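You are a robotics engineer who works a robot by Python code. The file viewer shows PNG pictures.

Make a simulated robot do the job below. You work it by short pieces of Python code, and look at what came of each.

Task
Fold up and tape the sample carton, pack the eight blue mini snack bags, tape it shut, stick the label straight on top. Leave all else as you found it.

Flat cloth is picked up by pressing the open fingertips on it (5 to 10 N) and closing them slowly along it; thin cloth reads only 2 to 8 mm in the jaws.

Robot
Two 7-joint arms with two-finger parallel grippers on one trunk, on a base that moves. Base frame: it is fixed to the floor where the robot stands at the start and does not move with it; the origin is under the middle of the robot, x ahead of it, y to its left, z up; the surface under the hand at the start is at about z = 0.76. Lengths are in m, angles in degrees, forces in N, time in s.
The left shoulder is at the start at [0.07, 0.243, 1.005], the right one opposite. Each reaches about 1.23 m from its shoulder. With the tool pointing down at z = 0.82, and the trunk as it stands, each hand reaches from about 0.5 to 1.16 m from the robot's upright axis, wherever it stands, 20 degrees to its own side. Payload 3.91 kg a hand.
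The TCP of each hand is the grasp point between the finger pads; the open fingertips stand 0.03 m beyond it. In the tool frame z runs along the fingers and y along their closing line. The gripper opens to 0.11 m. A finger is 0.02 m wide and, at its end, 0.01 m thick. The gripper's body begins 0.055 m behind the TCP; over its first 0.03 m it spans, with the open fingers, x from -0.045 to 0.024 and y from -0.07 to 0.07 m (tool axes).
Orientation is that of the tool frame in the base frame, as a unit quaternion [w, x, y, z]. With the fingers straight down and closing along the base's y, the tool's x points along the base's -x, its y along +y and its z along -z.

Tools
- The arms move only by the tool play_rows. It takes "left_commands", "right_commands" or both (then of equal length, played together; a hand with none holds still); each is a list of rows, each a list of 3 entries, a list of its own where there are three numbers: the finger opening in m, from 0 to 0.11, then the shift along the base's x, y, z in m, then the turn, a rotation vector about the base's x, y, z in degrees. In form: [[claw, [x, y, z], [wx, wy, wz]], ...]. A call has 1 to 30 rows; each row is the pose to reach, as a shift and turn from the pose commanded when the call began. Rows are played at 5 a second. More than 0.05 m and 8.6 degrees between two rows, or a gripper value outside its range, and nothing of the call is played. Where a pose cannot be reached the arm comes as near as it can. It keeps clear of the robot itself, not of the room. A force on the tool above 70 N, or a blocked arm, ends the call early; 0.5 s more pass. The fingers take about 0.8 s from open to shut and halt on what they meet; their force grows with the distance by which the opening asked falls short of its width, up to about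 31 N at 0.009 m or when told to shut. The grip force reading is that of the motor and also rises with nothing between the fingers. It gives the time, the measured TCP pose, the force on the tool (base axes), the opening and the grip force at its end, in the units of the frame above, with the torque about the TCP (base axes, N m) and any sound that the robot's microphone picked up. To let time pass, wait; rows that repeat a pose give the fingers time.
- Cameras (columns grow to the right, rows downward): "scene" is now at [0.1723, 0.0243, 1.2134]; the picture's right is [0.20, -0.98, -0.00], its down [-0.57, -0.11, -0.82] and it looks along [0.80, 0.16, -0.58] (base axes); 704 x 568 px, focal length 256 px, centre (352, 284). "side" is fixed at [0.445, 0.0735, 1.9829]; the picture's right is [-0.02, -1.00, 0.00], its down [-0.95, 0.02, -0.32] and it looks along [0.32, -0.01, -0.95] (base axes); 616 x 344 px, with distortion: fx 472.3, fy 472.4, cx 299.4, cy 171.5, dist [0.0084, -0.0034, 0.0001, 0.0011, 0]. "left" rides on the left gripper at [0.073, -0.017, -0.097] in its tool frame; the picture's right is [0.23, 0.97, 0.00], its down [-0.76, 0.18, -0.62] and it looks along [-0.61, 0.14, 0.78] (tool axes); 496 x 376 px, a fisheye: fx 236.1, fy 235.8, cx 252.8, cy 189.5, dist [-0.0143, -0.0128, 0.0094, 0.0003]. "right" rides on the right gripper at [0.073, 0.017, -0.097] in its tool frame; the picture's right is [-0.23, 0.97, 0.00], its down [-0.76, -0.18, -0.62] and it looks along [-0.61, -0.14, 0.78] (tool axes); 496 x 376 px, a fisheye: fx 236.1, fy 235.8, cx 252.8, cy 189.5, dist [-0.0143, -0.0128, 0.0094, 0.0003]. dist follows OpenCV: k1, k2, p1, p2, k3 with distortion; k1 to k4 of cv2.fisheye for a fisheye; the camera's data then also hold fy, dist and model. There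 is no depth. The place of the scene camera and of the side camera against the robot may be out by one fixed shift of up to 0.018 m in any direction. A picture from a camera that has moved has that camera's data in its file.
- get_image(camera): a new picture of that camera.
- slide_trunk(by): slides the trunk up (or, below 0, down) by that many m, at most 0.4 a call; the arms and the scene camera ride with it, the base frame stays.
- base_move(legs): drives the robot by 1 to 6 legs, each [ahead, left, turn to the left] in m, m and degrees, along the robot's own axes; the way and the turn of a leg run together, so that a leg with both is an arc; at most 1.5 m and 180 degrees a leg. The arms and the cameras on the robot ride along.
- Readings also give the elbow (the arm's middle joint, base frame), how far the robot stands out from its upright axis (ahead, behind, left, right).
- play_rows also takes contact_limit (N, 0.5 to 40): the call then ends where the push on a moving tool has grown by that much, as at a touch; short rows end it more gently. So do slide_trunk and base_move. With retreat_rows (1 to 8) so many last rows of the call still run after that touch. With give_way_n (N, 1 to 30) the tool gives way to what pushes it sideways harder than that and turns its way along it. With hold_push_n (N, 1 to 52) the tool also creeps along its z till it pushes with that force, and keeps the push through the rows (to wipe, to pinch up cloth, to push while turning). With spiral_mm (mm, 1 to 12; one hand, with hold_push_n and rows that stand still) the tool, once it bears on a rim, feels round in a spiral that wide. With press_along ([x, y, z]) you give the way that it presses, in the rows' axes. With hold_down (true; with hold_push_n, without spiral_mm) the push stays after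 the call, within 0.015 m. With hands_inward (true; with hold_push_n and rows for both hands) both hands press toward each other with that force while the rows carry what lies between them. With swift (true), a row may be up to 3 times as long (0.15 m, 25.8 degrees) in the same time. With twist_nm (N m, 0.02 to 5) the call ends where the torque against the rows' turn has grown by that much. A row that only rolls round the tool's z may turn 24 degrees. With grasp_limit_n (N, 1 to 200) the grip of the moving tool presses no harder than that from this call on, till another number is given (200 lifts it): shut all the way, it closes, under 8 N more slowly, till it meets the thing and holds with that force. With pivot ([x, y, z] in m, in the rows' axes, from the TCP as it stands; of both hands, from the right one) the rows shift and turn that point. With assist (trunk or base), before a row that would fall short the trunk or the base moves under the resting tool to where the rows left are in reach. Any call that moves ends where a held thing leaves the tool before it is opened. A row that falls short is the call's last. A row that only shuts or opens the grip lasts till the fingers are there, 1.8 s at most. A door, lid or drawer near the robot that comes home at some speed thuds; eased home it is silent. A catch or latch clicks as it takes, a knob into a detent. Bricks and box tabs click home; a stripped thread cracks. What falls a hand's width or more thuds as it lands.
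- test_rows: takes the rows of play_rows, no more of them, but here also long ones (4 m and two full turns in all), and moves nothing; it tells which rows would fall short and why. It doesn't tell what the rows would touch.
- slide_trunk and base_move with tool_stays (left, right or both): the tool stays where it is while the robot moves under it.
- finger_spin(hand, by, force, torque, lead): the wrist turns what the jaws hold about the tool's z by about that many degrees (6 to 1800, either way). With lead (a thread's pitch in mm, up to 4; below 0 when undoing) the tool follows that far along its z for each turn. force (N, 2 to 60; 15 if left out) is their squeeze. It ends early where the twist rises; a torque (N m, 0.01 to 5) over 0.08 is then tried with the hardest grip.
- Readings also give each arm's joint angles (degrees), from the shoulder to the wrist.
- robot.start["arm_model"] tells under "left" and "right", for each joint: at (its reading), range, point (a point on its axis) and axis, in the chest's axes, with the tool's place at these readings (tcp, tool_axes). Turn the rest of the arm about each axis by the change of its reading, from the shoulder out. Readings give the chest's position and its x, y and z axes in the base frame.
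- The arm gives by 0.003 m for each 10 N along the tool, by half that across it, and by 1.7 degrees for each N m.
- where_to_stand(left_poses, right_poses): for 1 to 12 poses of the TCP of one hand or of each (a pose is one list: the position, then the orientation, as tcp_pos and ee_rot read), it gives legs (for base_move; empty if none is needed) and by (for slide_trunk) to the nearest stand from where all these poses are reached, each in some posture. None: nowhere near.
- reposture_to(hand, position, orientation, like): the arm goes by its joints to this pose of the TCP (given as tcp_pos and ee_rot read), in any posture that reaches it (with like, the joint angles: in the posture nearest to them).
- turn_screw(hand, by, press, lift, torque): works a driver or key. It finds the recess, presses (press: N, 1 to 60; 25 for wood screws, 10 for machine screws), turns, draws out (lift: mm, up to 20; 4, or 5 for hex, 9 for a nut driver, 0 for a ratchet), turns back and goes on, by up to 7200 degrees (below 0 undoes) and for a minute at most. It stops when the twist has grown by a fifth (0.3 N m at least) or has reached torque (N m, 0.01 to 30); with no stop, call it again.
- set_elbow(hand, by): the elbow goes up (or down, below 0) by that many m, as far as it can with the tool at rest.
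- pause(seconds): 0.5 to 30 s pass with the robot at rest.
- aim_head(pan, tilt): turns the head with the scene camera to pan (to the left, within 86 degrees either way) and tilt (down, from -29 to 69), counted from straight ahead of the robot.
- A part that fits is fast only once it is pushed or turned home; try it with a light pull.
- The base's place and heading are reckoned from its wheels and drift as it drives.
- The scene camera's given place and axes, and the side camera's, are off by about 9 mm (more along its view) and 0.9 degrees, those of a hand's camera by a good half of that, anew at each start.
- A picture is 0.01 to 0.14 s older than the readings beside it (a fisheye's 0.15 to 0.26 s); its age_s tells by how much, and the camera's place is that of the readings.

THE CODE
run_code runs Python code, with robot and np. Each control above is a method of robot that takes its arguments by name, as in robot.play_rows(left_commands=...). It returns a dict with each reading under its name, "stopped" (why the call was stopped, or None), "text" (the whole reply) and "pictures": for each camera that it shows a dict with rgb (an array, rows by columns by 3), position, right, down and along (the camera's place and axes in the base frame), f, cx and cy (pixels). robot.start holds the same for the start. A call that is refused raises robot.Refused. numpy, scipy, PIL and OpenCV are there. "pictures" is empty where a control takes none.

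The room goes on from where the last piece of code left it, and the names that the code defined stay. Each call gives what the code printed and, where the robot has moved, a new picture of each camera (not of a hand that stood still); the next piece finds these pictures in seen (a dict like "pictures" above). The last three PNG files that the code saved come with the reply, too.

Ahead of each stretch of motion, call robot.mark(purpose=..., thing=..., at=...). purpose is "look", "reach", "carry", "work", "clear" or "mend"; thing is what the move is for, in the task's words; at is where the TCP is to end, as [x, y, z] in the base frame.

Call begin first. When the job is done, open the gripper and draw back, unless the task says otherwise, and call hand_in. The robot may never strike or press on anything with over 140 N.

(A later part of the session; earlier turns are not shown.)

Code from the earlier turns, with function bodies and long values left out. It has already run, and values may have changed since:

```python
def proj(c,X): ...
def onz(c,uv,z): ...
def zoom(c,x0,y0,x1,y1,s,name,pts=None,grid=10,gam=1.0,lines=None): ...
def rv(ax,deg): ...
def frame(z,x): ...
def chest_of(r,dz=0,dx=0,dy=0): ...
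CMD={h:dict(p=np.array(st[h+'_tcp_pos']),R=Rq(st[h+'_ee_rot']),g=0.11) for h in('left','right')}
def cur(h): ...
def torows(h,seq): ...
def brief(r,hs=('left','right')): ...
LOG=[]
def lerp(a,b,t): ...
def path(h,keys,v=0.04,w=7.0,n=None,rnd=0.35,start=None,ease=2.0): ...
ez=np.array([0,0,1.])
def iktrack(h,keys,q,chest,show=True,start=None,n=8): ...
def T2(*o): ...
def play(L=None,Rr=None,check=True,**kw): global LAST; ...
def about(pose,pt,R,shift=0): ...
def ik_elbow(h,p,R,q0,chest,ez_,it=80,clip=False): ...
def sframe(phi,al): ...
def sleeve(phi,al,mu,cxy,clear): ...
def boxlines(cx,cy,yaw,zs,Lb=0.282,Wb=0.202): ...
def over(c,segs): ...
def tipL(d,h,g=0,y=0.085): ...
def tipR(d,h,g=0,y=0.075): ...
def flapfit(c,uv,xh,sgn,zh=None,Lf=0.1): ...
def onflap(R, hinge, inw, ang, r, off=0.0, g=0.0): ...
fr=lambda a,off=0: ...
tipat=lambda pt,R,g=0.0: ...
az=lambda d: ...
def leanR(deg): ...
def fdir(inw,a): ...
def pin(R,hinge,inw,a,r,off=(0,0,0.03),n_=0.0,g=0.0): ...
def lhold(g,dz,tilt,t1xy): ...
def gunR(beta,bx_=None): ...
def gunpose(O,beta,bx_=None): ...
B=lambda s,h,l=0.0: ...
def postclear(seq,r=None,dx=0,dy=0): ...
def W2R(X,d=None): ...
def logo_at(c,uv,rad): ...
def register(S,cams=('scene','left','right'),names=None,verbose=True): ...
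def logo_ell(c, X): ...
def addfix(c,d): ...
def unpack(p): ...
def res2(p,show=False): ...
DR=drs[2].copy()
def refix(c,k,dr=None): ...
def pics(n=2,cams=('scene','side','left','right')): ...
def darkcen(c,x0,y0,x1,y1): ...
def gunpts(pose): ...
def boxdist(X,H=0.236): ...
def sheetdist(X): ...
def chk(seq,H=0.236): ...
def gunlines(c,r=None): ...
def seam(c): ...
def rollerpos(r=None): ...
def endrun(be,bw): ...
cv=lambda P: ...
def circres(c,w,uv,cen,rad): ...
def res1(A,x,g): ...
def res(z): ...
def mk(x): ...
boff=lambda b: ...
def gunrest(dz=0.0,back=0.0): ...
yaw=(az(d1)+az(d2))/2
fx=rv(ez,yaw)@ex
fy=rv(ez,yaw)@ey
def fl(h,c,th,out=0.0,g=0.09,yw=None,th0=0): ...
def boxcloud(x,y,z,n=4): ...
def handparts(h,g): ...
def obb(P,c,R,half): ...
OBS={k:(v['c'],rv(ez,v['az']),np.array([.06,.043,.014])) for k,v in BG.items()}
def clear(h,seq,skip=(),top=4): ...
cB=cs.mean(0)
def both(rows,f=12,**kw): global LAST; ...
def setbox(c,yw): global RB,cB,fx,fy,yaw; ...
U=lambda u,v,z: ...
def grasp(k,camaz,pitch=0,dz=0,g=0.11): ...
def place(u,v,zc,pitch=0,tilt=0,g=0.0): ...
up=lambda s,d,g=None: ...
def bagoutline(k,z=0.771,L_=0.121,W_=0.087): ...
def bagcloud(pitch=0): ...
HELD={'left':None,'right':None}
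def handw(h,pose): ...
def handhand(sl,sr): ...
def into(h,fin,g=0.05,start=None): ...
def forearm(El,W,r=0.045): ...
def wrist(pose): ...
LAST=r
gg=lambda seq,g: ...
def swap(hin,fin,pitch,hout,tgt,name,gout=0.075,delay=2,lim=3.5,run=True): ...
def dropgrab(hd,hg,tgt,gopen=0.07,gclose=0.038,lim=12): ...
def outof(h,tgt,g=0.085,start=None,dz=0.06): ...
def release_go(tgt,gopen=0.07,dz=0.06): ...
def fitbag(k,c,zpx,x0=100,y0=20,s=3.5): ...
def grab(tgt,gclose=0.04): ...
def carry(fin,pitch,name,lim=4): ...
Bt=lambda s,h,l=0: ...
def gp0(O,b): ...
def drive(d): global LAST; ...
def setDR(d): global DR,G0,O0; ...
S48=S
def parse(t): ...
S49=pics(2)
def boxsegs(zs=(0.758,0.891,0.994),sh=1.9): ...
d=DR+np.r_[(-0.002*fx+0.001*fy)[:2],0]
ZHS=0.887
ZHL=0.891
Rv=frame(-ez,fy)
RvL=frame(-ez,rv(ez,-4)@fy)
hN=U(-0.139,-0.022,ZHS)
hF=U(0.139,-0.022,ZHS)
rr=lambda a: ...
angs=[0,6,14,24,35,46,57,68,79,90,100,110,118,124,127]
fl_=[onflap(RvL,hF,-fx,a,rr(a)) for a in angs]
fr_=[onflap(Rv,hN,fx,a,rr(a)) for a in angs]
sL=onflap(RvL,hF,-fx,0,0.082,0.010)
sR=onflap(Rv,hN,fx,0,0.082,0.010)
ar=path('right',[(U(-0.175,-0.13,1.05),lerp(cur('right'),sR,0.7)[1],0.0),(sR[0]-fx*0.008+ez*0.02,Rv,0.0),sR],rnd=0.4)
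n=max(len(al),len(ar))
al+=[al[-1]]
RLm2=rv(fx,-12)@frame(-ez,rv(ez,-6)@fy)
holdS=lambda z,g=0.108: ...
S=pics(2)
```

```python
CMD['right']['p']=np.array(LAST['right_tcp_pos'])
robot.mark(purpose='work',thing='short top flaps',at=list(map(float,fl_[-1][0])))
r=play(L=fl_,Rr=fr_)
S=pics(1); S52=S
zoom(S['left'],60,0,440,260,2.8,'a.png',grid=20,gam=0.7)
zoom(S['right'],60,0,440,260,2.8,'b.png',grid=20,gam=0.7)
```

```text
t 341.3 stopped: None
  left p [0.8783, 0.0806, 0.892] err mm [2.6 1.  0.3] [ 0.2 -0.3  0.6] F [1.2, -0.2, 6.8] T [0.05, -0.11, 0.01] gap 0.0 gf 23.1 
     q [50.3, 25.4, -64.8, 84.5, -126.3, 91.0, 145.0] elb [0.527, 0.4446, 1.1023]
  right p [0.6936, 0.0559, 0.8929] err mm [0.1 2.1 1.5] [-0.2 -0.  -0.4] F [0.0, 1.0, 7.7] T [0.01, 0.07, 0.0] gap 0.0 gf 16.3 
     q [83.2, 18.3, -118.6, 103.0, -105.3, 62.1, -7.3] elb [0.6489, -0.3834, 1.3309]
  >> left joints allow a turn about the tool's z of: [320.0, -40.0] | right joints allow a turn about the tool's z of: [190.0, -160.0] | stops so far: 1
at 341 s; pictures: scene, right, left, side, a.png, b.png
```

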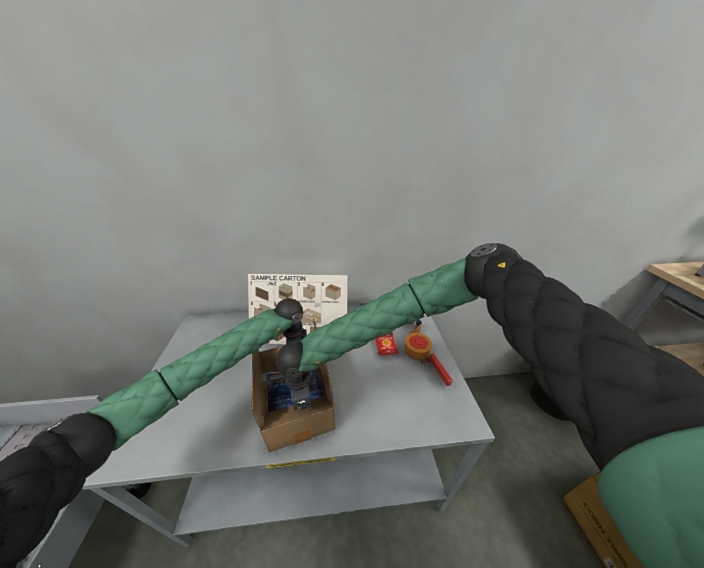

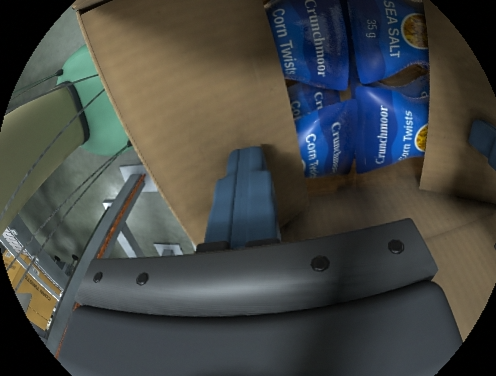

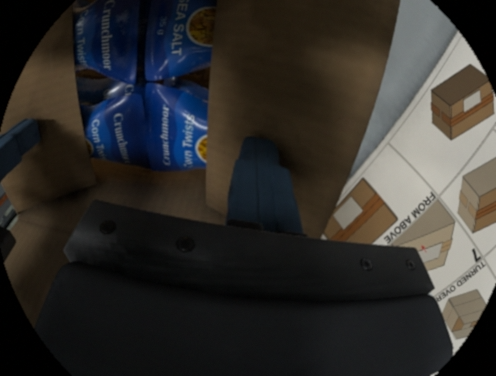

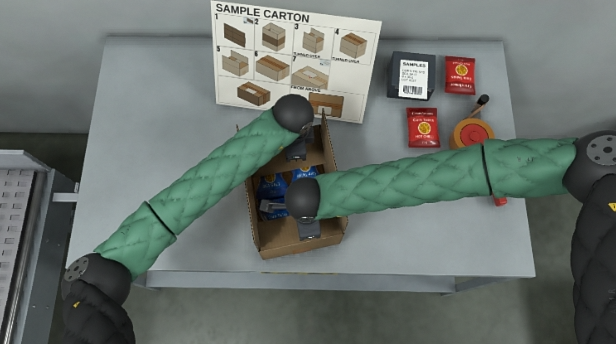

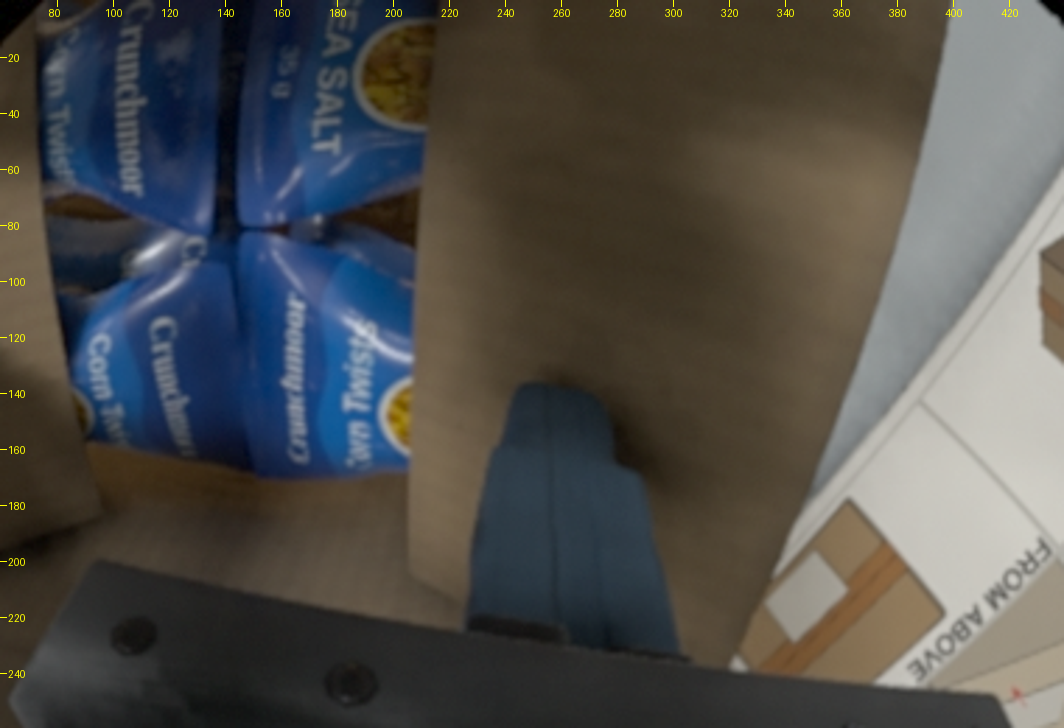

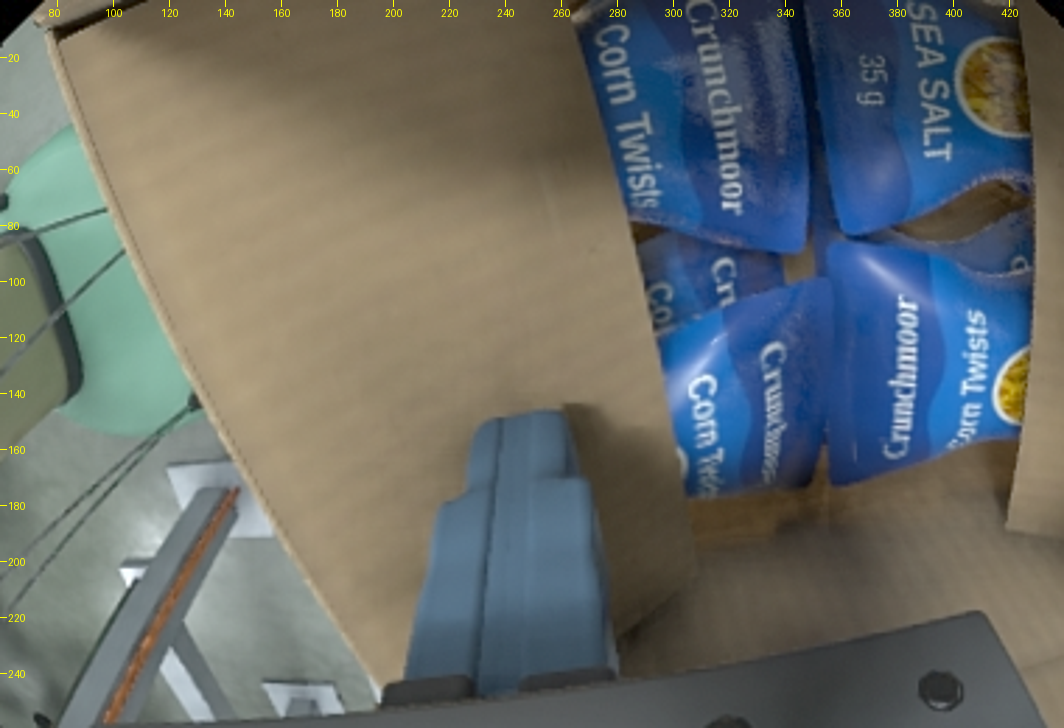

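```python
OBS['wn']=(U(-0.139,0,0.822),RB,np.array([.002,.102,.066])); OBS['wf']=(U(0.139,0,0.822),RB,np.array([.002,.102,.066]))
def flapobs(s,a,L_=0.1):
    inw=fx*(-s); d,n=fdir(inw,a); return (U(s*0.139,0,ZHS)+d*L_/2,np.c_[d,fy,np.cross(d,fy)],np.array([L_/2,0.097,0.002]))
OBS['fn']=flapobs(-1,64); OBS['ff']=flapobs(1,64)
RR45=frame(fy*np.sin(np.radians(45))-ez*np.cos(np.radians(45)),fy)
u0=0.03; hR=U(u0,-0.100,ZHL)
holdS=lambda z,g=0.108:(U(0,0.033,z)-RLm2[:,2]*0.03,RLm2,g)
preR=pin(RR45,hR,fy,0,0.103+0.012,n_=0.008)
cl,cr=cur('left'),cur('right')
ar=path('right',[(cr[0]+[-0.004,0,0.16],Rv,0.0),(U(-0.06,-0.11,1.06),lerp(cr,preR,0.55)[1],0.0),preR],rnd=0.4)
al=path('left',[(cl[0]+[0.002,0,0.075],RvL,0.0),(U(0.07,0.0,1.0),lerp(cl,holdS(1),0.3)[1],0.08),holdS(0.952)],rnd=0.4,n=len(ar))
print(len(ar),clear('left',al[5:]),clear('right',ar[3:]),handhand(al,ar),postclear(ar))
for a,b in zip(al,ar): print(((a[0]-cB)@RB).round(3),round(a[2],3),((b[0]-cB)@RB).round(3),handhand([a],[b]))
arc=[pin(RR45,hR,fy,a,0.1025) for a in(0,10,20,30,40,45)]+[onflap(RR45,hR,fy,a,r_) for a,r_ in((50,0.085),(56,0.068),(70,0.064),(80,0.063),(90,0.062))]
print(handhand([holdS(0.889)],arc),clear('right',arc,skip=('wr','fn','ff')))
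print(robot.test_rows(left_commands=torows('left',al[::2]+[al[-1]]+[holdS(0.889)]*len(arc)),right_commands=torows('right',ar[::2]+[ar[-1]]+arc))['text'])
```

```text
12 [('fn', 0.016, 'tip', 6), ('ff', 0.019, 'tip', 6), ('wl', 0.037, 'body', 6), ('wr', 0.064, 'body', 0)] [('wr', 0.012, 'tip', 8), ('fn', 0.056, 'tip', 0), ('ff', 0.069, 'tip', 8), ('wn', 0.096, 'tip', 0)] 0.038 0.225
[ 0.092 -0.022  0.9  ] 0.0 [-0.092 -0.022  0.904] 0.044
[ 0.093 -0.022  0.915] 0.0 [-0.093 -0.022  0.93 ] 0.045
[ 0.093 -0.022  0.939] 0.0 [-0.094 -0.022  0.969] 0.046
[ 0.091 -0.02   0.963] 0.008 [-0.095 -0.023  1.008] 0.046
[ 0.086 -0.015  0.977] 0.026 [-0.09  -0.036  1.044] 0.048
[ 0.081 -0.01   0.985] 0.044 [-0.08  -0.06   1.055] 0.038
[ 0.074 -0.004  0.992] 0.062 [-0.07  -0.084  1.057] 0.054
[0.061 0.005 0.995] 0.08 [-0.054 -0.104  1.056] 0.048
[0.04  0.017 0.992] 0.092 [-0.03  -0.116  1.049] 0.068
[0.02  0.028 0.987] 0.1 [-0.    -0.123  1.038] 0.094
[0.007 0.035 0.983] 0.105 [ 0.02  -0.127  1.031] 0.105
[-0.     0.039  0.981] 0.108 [ 0.03  -0.129  1.027] 0.112
0.029 [('wf', 0.07, 'body', 10), ('stand', 0.1, 'body', 0), ('wn', 0.113, 'body', 10), ('wl', 0.118, 'tip', 5)]
every row is in reach
at 341 s; pictures: scene, side
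```

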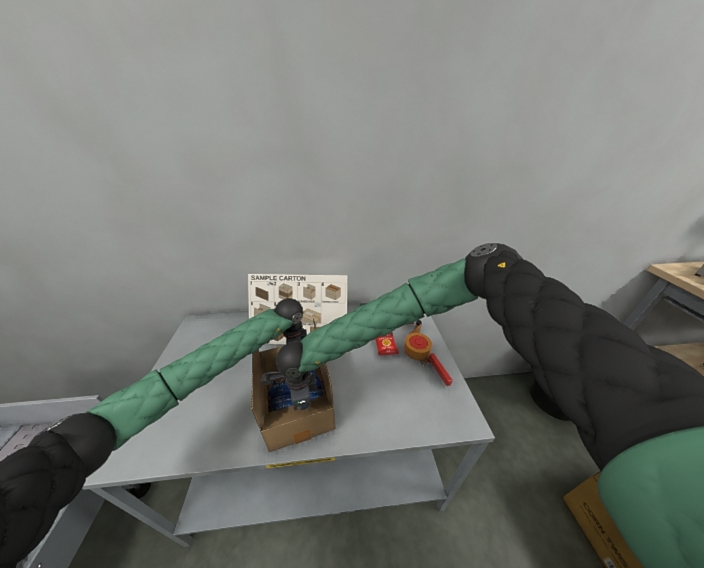

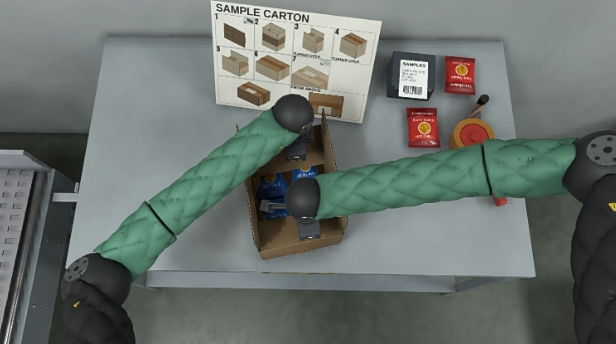

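```python
al=path('left',[(cl[0]+[0.004,0,0.10],RvL,0.0),(U(0.085,-0.005,1.012),lerp(cl,holdS(1),0.3)[1],0.07),holdS(0.965)],rnd=0.4,n=len(ar)+2)
print(clear('left',al[6:]),handhand(al,ar)); assert handhand(al,ar)>0.035
robot.mark(purpose='reach',thing='top flaps of the carton',at=list(map(float,holdS(0.889)[0])))
r=play(L=al,Rr=ar)
S=pics(2); S53=S
def flaplines(s,a,L_=0.1):
    d,n=fdir(fx*(-s),a); P_=[U(s*0.139,k*0.097,ZHS)+d*L_ for k in(-1,1)]; return [(P_[0],P_[1]),(U(s*0.139,-0.097,ZHS),P_[0]),(U(s*0.139,0.097,ZHS),P_[1])]
LR=[(U(-.14,-.1,.994),U(.14,-.1,.994))]
zoom(S['left'],40,0,460,270,2.5,'a.png',grid=20,gam=0.7,lines=over(S['left'],flaplines(1,66)+flaplines(-1,66)+LR))
zoom(S['right'],40,0,460,270,2.5,'b.png',grid=20,gam=0.7,lines=over(S['right'],flaplines(1,66)+flaplines(-1,66)+LR))
zoom(S['scene'],235,305,370,460,6,'c.png',grid=20,gam=0.7,lines=over(S['scene'],flaplines(1,66)+flaplines(-1,66)+LR))
```

```text
[('fn', 0.029, 'tip', 7), ('ff', 0.032, 'tip', 7), ('wl', 0.039, 'fing', 7), ('wr', 0.071, 'fing', 0)] 0.044
t 345.2 stopped: None
  left p [0.7768, 0.1276, 0.9934] err mm [ 0.7  0.3 -0.9] [0.4 0.4 0.9] F [0.3, 0.2, -0.1] T [-0.01, 0.0, -0.01] gap 0.1057 gf 0.0 
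     q [44.6, 38.3, -56.2, 107.5, -117.6, 90.4, 148.6] elb [0.458, 0.554, 1.1134]
  right p [0.8274, -0.0338, 1.0247] err mm [-2.1  1.4 -2.5] [-0.1  0.1  0. ] F [0.8, 0.7, 0.1] T [-0.01, -0.02, -0.01] gap 0.0 gf 16.7 
     q [73.8, 40.0, -94.1, 96.1, -66.0, 46.3, -59.3] elb [0.5535, -0.5627, 1.2886]
  >> left joints allow a turn about the tool's z of: [330.0, -40.0] | right joints allow a turn about the tool's z of: [280.0, -110.0] | stops so far: 1
at 345 s; pictures: scene, right, left, side, a.png, b.png, c.png
```

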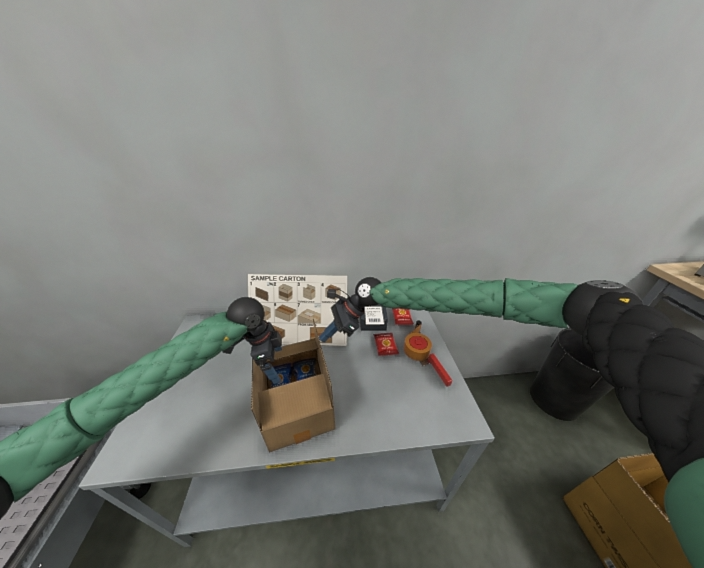

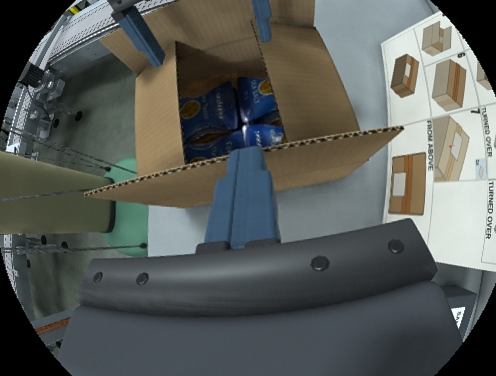

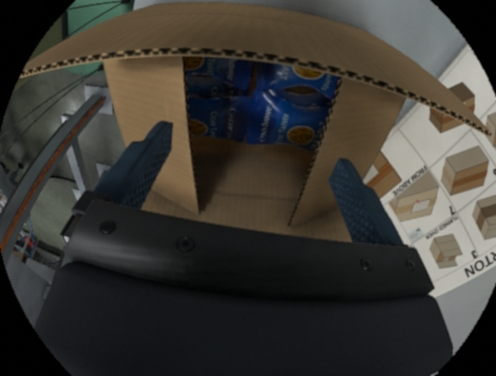

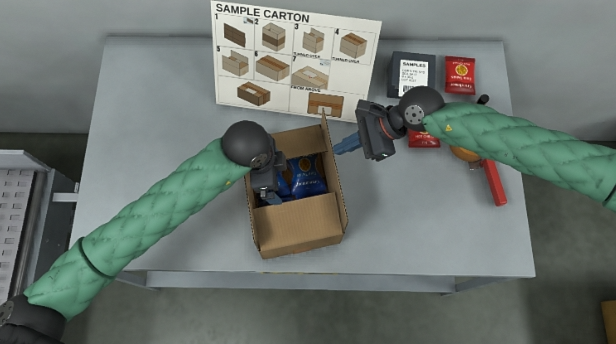

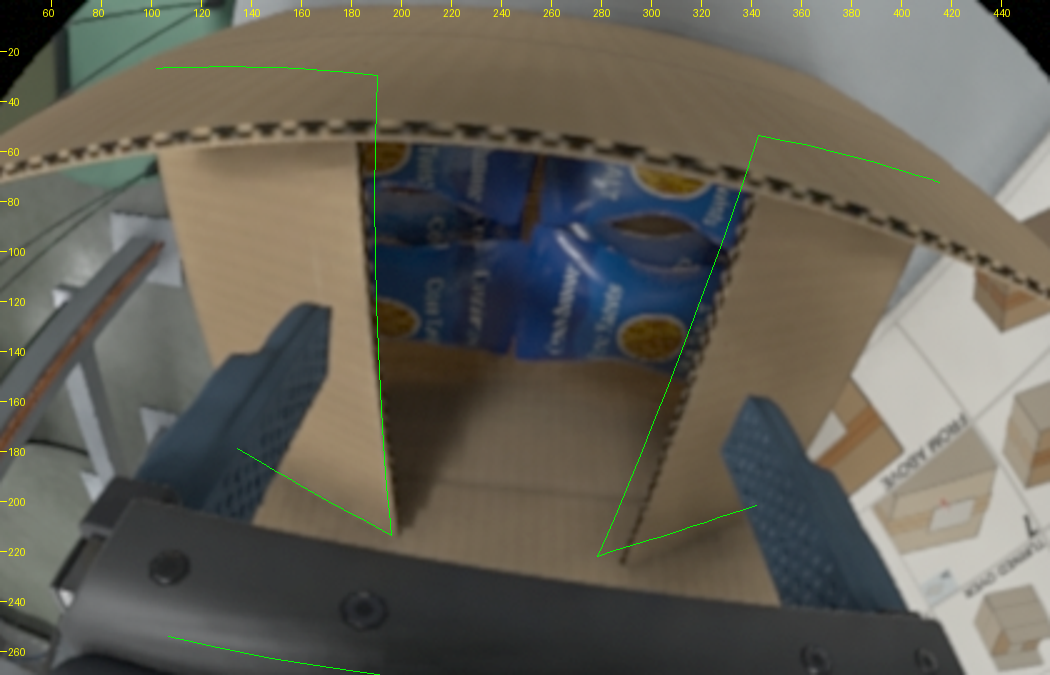

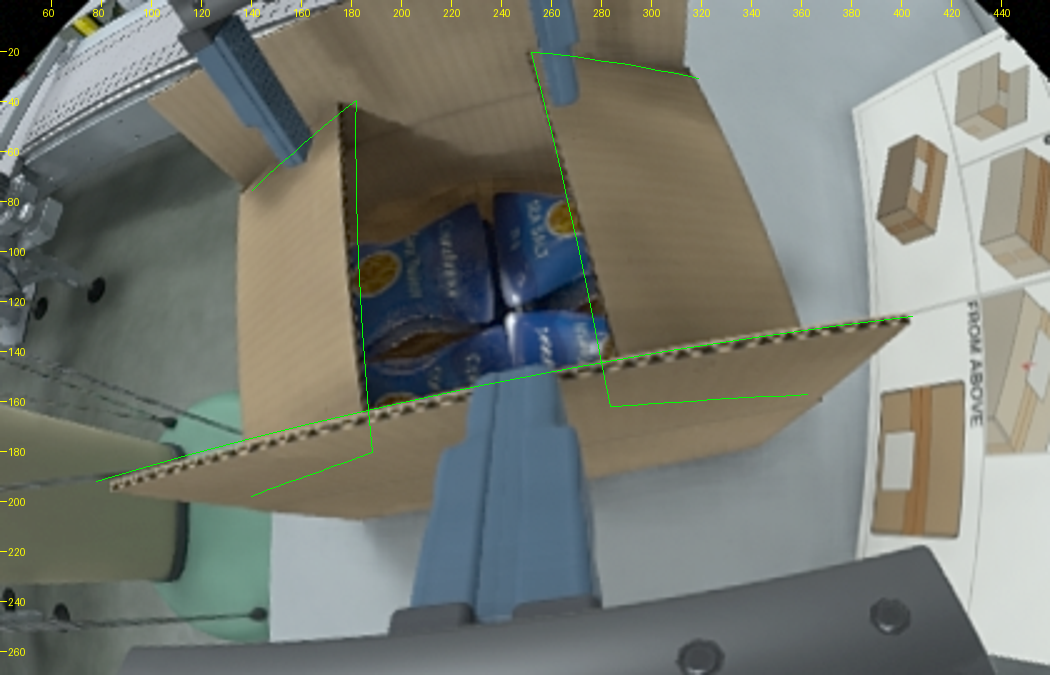

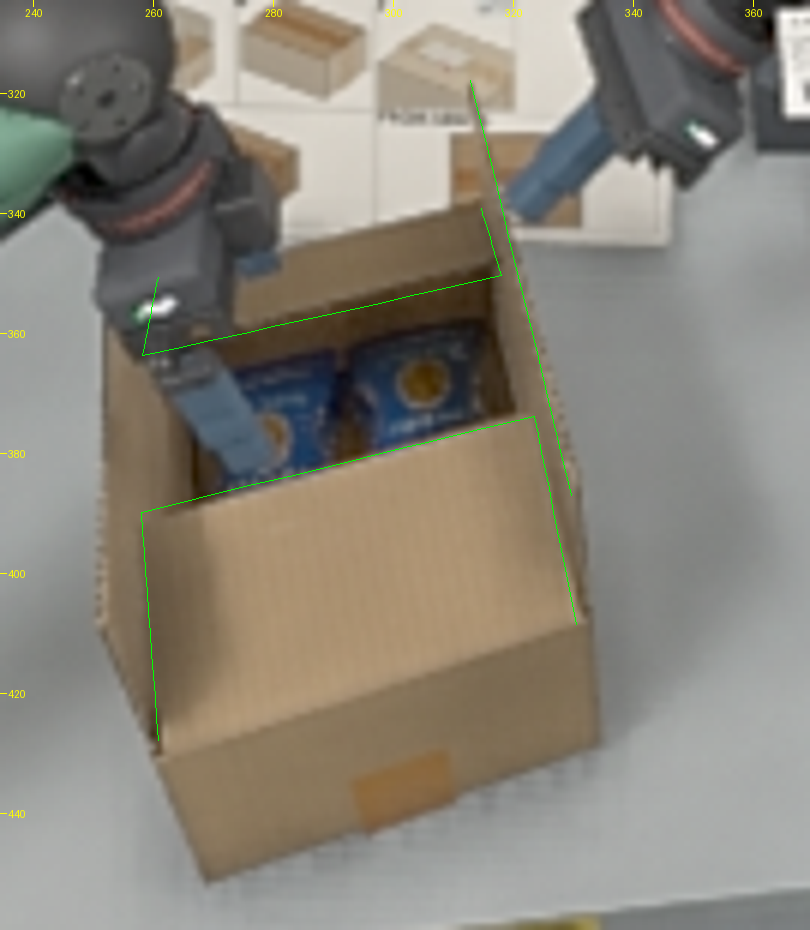

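```python
robot.mark(purpose='work',thing='top flaps of the carton',at=list(map(float,arc[-1][0])))
al=[holdS(z,0.11) for z in(0.952,0.935,0.918,0.903,0.893,0.889)]
a0=pin(RR45,hR,fy,0,0.104,n_=0.004)
ar=[lerp(preR,a0,t) for t in(0,0,0.2,0.5,0.8,1)]
r=play(L=al,Rr=ar)
if not r.get('bad') and 1<r['left_wrist_force'][2]<9 and np.linalg.norm(r['right_wrist_force'])<6:
    r=play(Rr=[pin(RR45,hR,fy,a,0.1025) for a in(2,6,11,17)])
S=pics(1); S54=S
```

```text
t 346.8 stopped: None
  left p [0.7774, 0.1292, 0.9199] err mm [1.3 1.9 1.6] [-0.   0.2  0.8] F [-0.1, -2.8, 2.3] T [-0.03, 0.06, 0.01] gap 0.1099 gf 0.1 
     q [40.7, 37.6, -57.8, 103.4, -121.2, 84.7, 145.6] elb [0.4347, 0.5453, 1.0861]
  right p [0.8273, -0.0302, 1.0146] err mm [-1.6  1.1 -1.6] [-0.1  0.1  0. ] F [-1.3, 0.2, 0.3] T [0.03, 0.0, -0.04] gap 0.0 gf 16.5 
     q [73.1, 39.3, -94.2, 95.4, -66.3, 45.9, -59.7] elb [0.5523, -0.5576, 1.2816]
  >> left joints allow a turn about the tool's z of: [330.0, -60.0] | right joints allow a turn about the tool's z of: [280.0, -110.0] | stops so far: 1
t 348.1 stopped: None
  right p [0.8244, 0.0038, 1.0117] err mm [0.3 1.4 1.5] [-0.1  0.   0.1] F [1.9, -4.3, 2.0] T [-0.06, -0.08, -0.01] gap 0.0 gf 16.4 
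     q [73.9, 36.5, -95.7, 95.1, -67.6, 43.9, -57.0] elb [0.5639, -0.5346, 1.2816]
  >> right joints allow a turn about the tool's z of: [290.0, -120.0] | stops so far: 1
at 348 s; pictures: scene, right, left, side
```

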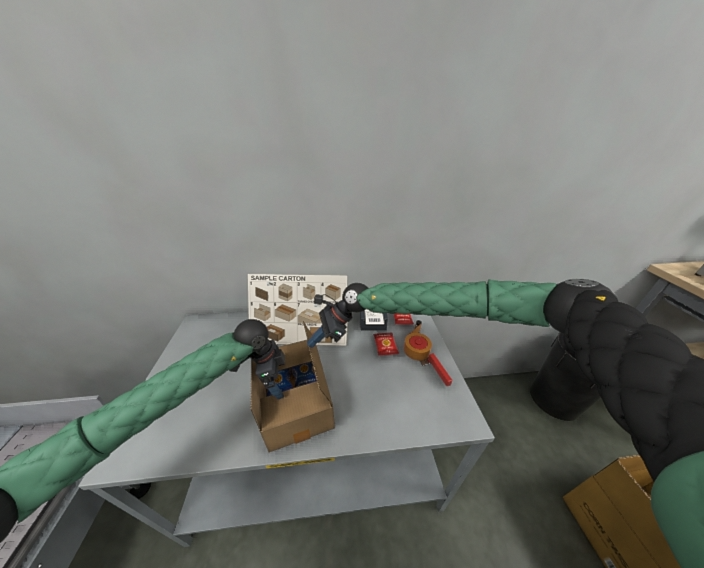

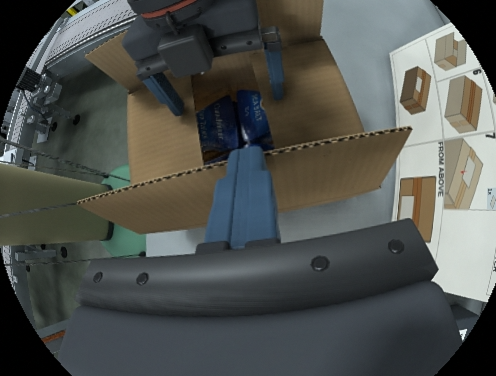

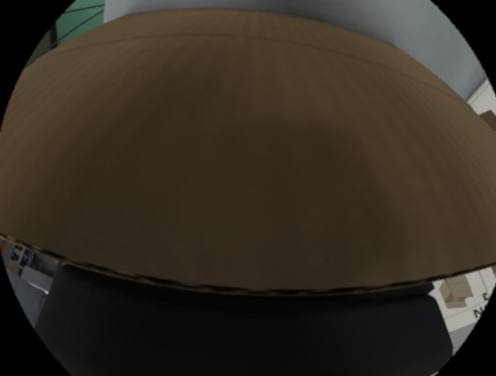

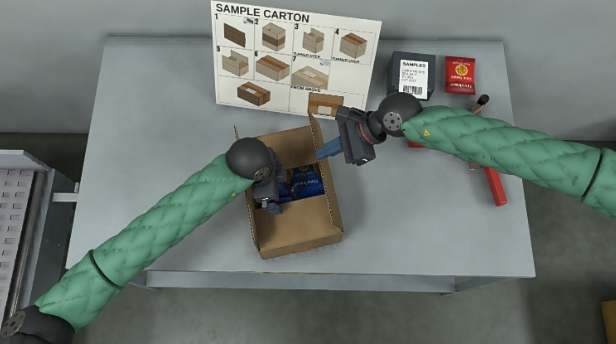

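```python
seq=[pin(RR45,hR,fy,a,0.1025) for a in(24,31,38,44)]+[onflap(RR45,hR,fy,a,r_) for a,r_ in((49,0.088),(53,0.076),(58,0.067),(66,0.064),(74,0.063),(81,0.062),(86,0.062),(89,0.062))]
print(handhand([cur('left')],seq))
r=play(Rr=seq)
print(r['left_wrist_force'])
S=pics(1); S55=S
zoom(S['side'],215,90,385,275,5,'a.png',grid=10,gam=0.8,lines=over(S['side'],boxsegs((0.758,0.892))))
zoom(S['right'],40,0,460,270,2.5,'b.png',grid=20,gam=0.7,lines=over(S['right'],boxsegs((0.758,0.892))))
```

```text
0.03
t 351.1 stopped: None
  right p [0.8179, 0.0361, 0.923] err mm [-1.8  2.2  0.8] [ 0.3 -0.1 -0. ] F [1.9, 1.2, 6.1] T [0.14, -0.05, -0.02] gap 0.0 gf 16.1 
     q [68.4, 31.9, -96.9, 89.3, -68.8, 40.0, -60.7] elb [0.5734, -0.4963, 1.2296]
  >> right joints allow a turn about the tool's z of: [290.0, -110.0] | stops so far: 1
[-1.1, -0.1, 2.7]
at 351 s; pictures: scene, right, side, a.png, b.png
```

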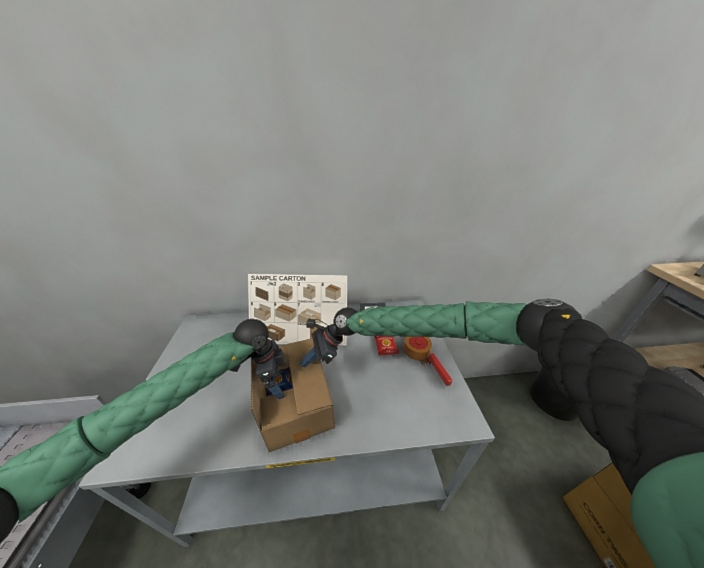

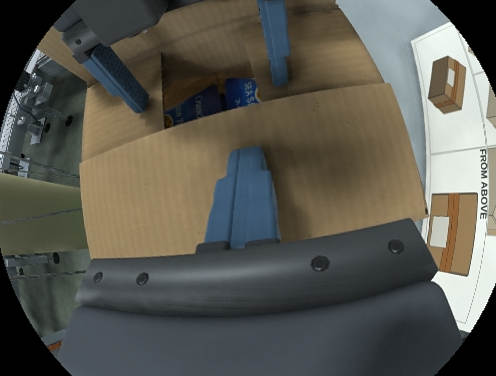

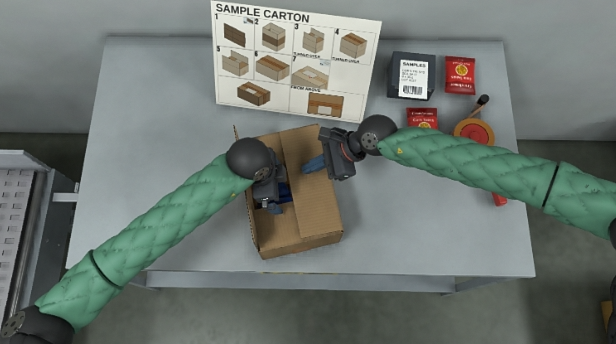

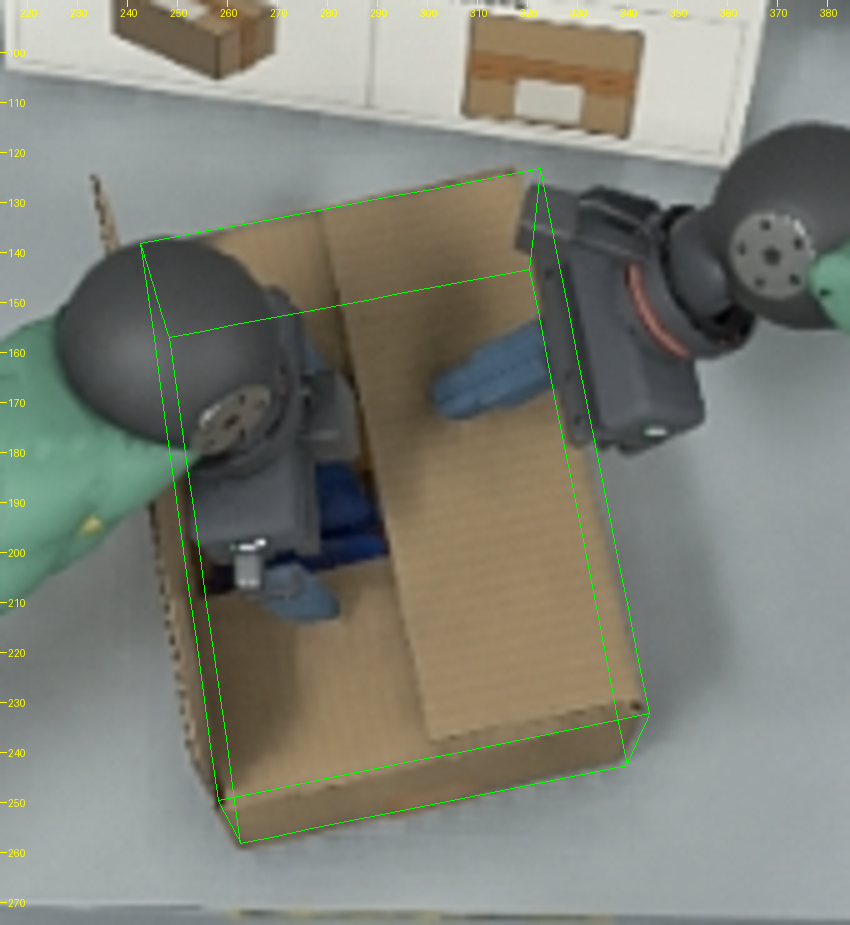

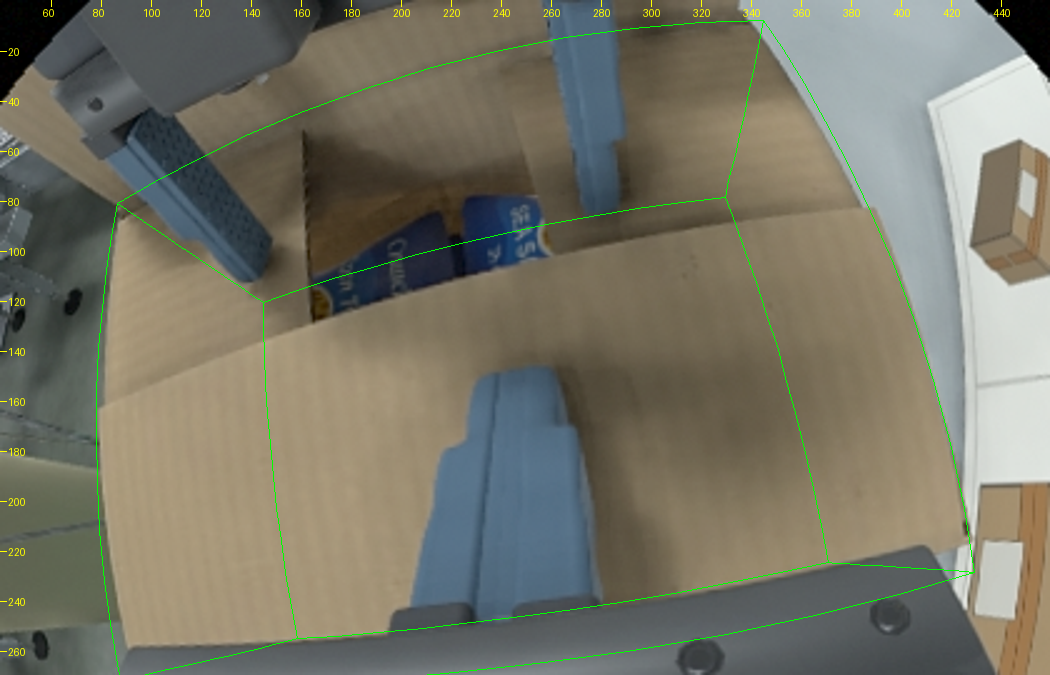

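```python
r=robot.play_rows(right_commands=[[0.0,[0,0,0],[0,0,0]]]*3,hold_push_n=14,press_along=[0,0,-1],hold_down=True); LAST=r; brief(r,['right','left'])
setbox(cB+fy*0.003,yaw+0.3)
OBS['wn']=(U(-0.139,0,0.822),RB,np.array([.002,.102,.066])); OBS['wf']=(U(0.139,0,0.822),RB,np.array([.002,.102,.066]))
OBS['wr']=(U(0,-0.05,0.826),RB,np.array([.141,.052,.068])); OBS.pop('fn'); OBS.pop('ff')
RLt=frame(RB@np.array([0.5,-0.5,-0.7071]),RB@np.array([0.5,-0.5,0.7071]))
GH=0.088
FB=np.array([[x,-(GH/2+t),0.03] for x in(-.01,.01) for t in(0,.01)]); fcen=FB.mean(0)
hL=U(-0.055,0.100,ZHL)
def onflapL(a,r_,off=0.0):
    d,n=fdir(-fy,a); sup=((FB-fcen)@RLt.T@n).min()
    return (hL+d*r_+n*(0.002+off-sup)-RLt@fcen,RLt,GH)
sL=onflapL(0,0.086,0.012)
cl=cur('left')
al=path('left',[(cl[0]+ez*0.135-fy*0.004,cl[1],0.11),(sL[0]+ez*0.06+fy*0.004,lerp(cl,sL,0.9)[1],GH),sL],rnd=0.35)
arcL=[onflapL(a,np.interp(a,[0,30,60,90],[0.086,0.082,0.073,0.065])) for a in(0,4,10,18,27,36,45,54,63,72,79,85,88.5)]
print(len(al),clear('left',al[1:]),handhand(al,[cur('right')]),handhand(arcL,[cur('right')]),clear('left',arcL,skip=('wl',)))
def flapL(a):
    d,n=fdir(-fy,a); return (U(0,0.1,ZHL)+d*0.0515,np.c_[fx,d,np.cross(fx,d)],np.array([.141,.0515,.002]))
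for a,s in zip((0,4,10,18,27,36,45,54,63,72,79,85,88.5),arcL): print(a,{k:round(float(obb(v,*flapL(a))),3) for k,v in handw('left',s).items()},((handw('left',s)['tip'].mean(0)-cB)@RB).round(3))
print(robot.test_rows(left_commands=torows('left',al[::2]+[sL]+arcL))['text'])
iktrack('left',[al[len(al)//2],sL,arcL[-1]],LAST['left_joint angles'],chest_of(LAST));
```

```text
t 351.9 stopped: None
  right p [0.8184, 0.0353, 0.9229] err mm [-1.3  1.4  0.7] [0.4 0.  0. ] F [0.0, -0.1, 15.2] T [0.2, 0.03, -0.01] gap 0.0 gf 16.6 
     q [68.2, 31.8, -96.8, 89.0, -68.6, 40.2, -61.1] elb [0.571, -0.4972, 1.2283]
  left p [0.7758, 0.1297, 0.9198] err mm [-0.3  2.4  1.5] [0.  0.1 0.9] F [0.7, 0.1, 2.7] T [0.01, -0.01, -0.04] gap 0.1099 gf 0.0 
     q [40.9, 37.5, -57.9, 103.3, -121.2, 84.9, 145.6] elb [0.437, 0.548, 1.0852]
  >> right joints allow a turn about the tool's z of: [290.0, -110.0] | stops so far: 1
24 [('wl', 0.011, 'tip', 9), ('wr', 0.039, 'tip', 0), ('wf', 0.081, 'tip', 0), ('wn', 0.082, 'tip', 0)] 0.05 0.095 [('wr', 0.001, 'tip', 12), ('wn', 0.008, 'tip', 12), ('table', 0.137, 'tip', 12), ('wf', 0.185, 'tip', 12)]
0 {'tip': 0.0, 'fing': 0.011, 'body': 0.037, 'cam': 0.109, 'ball': 0.119} [-0.095  0.081  0.984]
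4 {'tip': -0.0, 'fing': 0.011, 'body': 0.037, 'cam': 0.109, 'ball': 0.119} [-0.095  0.074  0.984]
10 {'tip': 0.0, 'fing': 0.012, 'body': 0.037, 'cam': 0.109, 'ball': 0.12} [-0.095  0.065  0.983]
18 {'tip': 0.0, 'fing': 0.014, 'body': 0.038, 'cam': 0.109, 'ball': 0.12} [-0.095  0.052  0.98 ]
27 {'tip': 0.0, 'fing': 0.015, 'body': 0.039, 'cam': 0.11, 'ball': 0.122} [-0.095  0.039  0.974]
36 {'tip': 0.0, 'fing': 0.016, 'body': 0.04, 'cam': 0.11, 'ball': 0.123} [-0.095  0.027  0.966]
45 {'tip': 0.0, 'fing': 0.017, 'body': 0.043, 'cam': 0.112, 'ball': 0.126} [-0.095  0.02   0.957]
54 {'tip': 0.0, 'fing': 0.017, 'body': 0.046, 'cam': 0.115, 'ball': 0.131} [-0.095  0.014  0.948]
63 {'tip': 0.0, 'fing': 0.017, 'body': 0.049, 'cam': 0.119, 'ball': 0.134} [-0.095  0.009  0.938]
72 {'tip': 0.0, 'fing': 0.016, 'body': 0.047, 'cam': 0.125, 'ball': 0.132} [-0.095  0.007  0.928]
79 {'tip': 0.0, 'fing': 0.015, 'body': 0.044, 'cam': 0.129, 'ball': 0.129} [-0.095  0.005  0.92 ]
85 {'tip': -0.0, 'fing': 0.014, 'body': 0.04, 'cam': 0.132, 'ball': 0.124} [-0.095  0.005  0.913]
88.5 {'tip': -0.0, 'fing': 0.014, 'body': 0.038, 'cam': 0.133, 'ball': 0.12} [-0.095  0.005  0.909]
every row is in reach
left [0.714 0.155 1.056] q [  54.   51.  -71.  125. -133.   79.  103.] worst 0.0 0.0 elbow [0.44 0.64 1.2 ] wrist [0.64 0.18 1.23]
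left [0.663 0.178 0.998] q [  16.   52.  -41.  130. -147.   56.   23.] worst 0.0001 0.0 elbow [0.25 0.65 1.08] wrist [0.55 0.26 1.13]
left [0.675 0.091 0.923] q [   5.   30.  -32.  122. -156.   63.    8.] worst 0.0002 0.1 elbow [0.2  0.49 0.94] wrist [0.57 0.17 1.06]
at 352 s; pictures: scene, side
```

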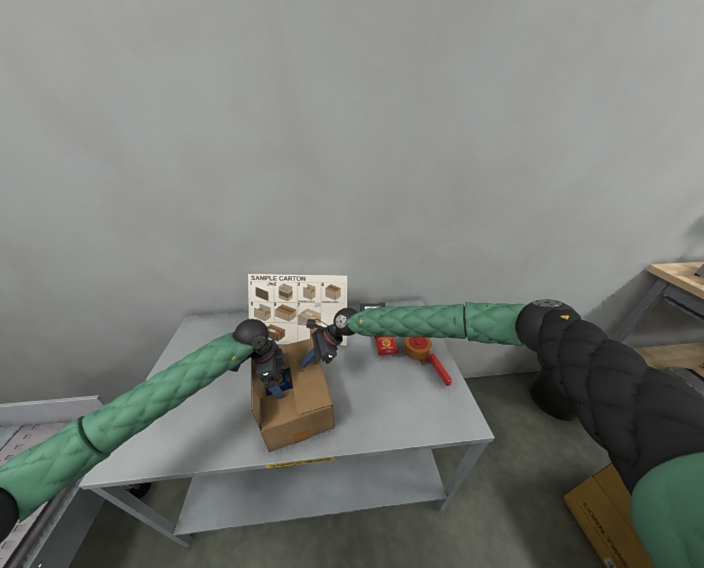

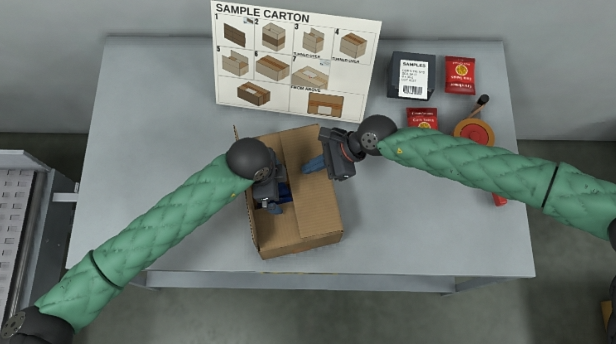

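```python
al=path('left',[(cl[0]+ez*0.15-fy*0.004,cl[1],0.11),(sL[0]+ez*0.065+fy*0.008,lerp(cl,sL,0.9)[1],GH),(sL[0]+fy*0.004,RLt,GH)],rnd=0.35)
print(len(al),clear('left',al[1:]))
robot.mark(purpose='reach',thing='left long top flap',at=list(map(float,sL[0])))
r=play(L=al); print(r['right_wrist_force'])
S=pics(1); S56=S
LL=[(U(-.14,.1,.994),U(.14,.1,.994)),(U(-.14,.1,.994),U(-.14,.1,.891))]
zoom(S['left'],40,0,460,270,2.5,'a.png',grid=20,gam=0.7,lines=over(S['left'],LL+boxsegs((0.758,0.892))))
zoom(S['right'],0,0,460,270,2.3,'b.png',grid=20,gam=0.7,lines=over(S['right'],LL+boxsegs((0.758,0.892))))
```

```text
24 [('wl', 0.013, 'fing', 22), ('wr', 0.04, 'tip', 0), ('wn', 0.082, 'tip', 22), ('wf', 0.082, 'tip', 0)]
t 358.1 stopped: None
  left p [0.6628, 0.1819, 0.999] err mm [ 0.7 -0.1  0.8] [-0.4  0.2  0.3] F [0.7, 0.7, -0.9] T [0.0, 0.0, 0.03] gap 0.088 gf 0.0 
     q [47.8, 62.7, -79.8, 130.9, -154.5, 45.9, 47.7] elb [0.3378, 0.7103, 1.2288]
  >> left joints allow a turn about the tool's z of: [240.0, -210.0] | stops so far: 1
[-0.3, 0.4, 14.8]
at 358 s; pictures: scene, left, side, a.png, b.png
```

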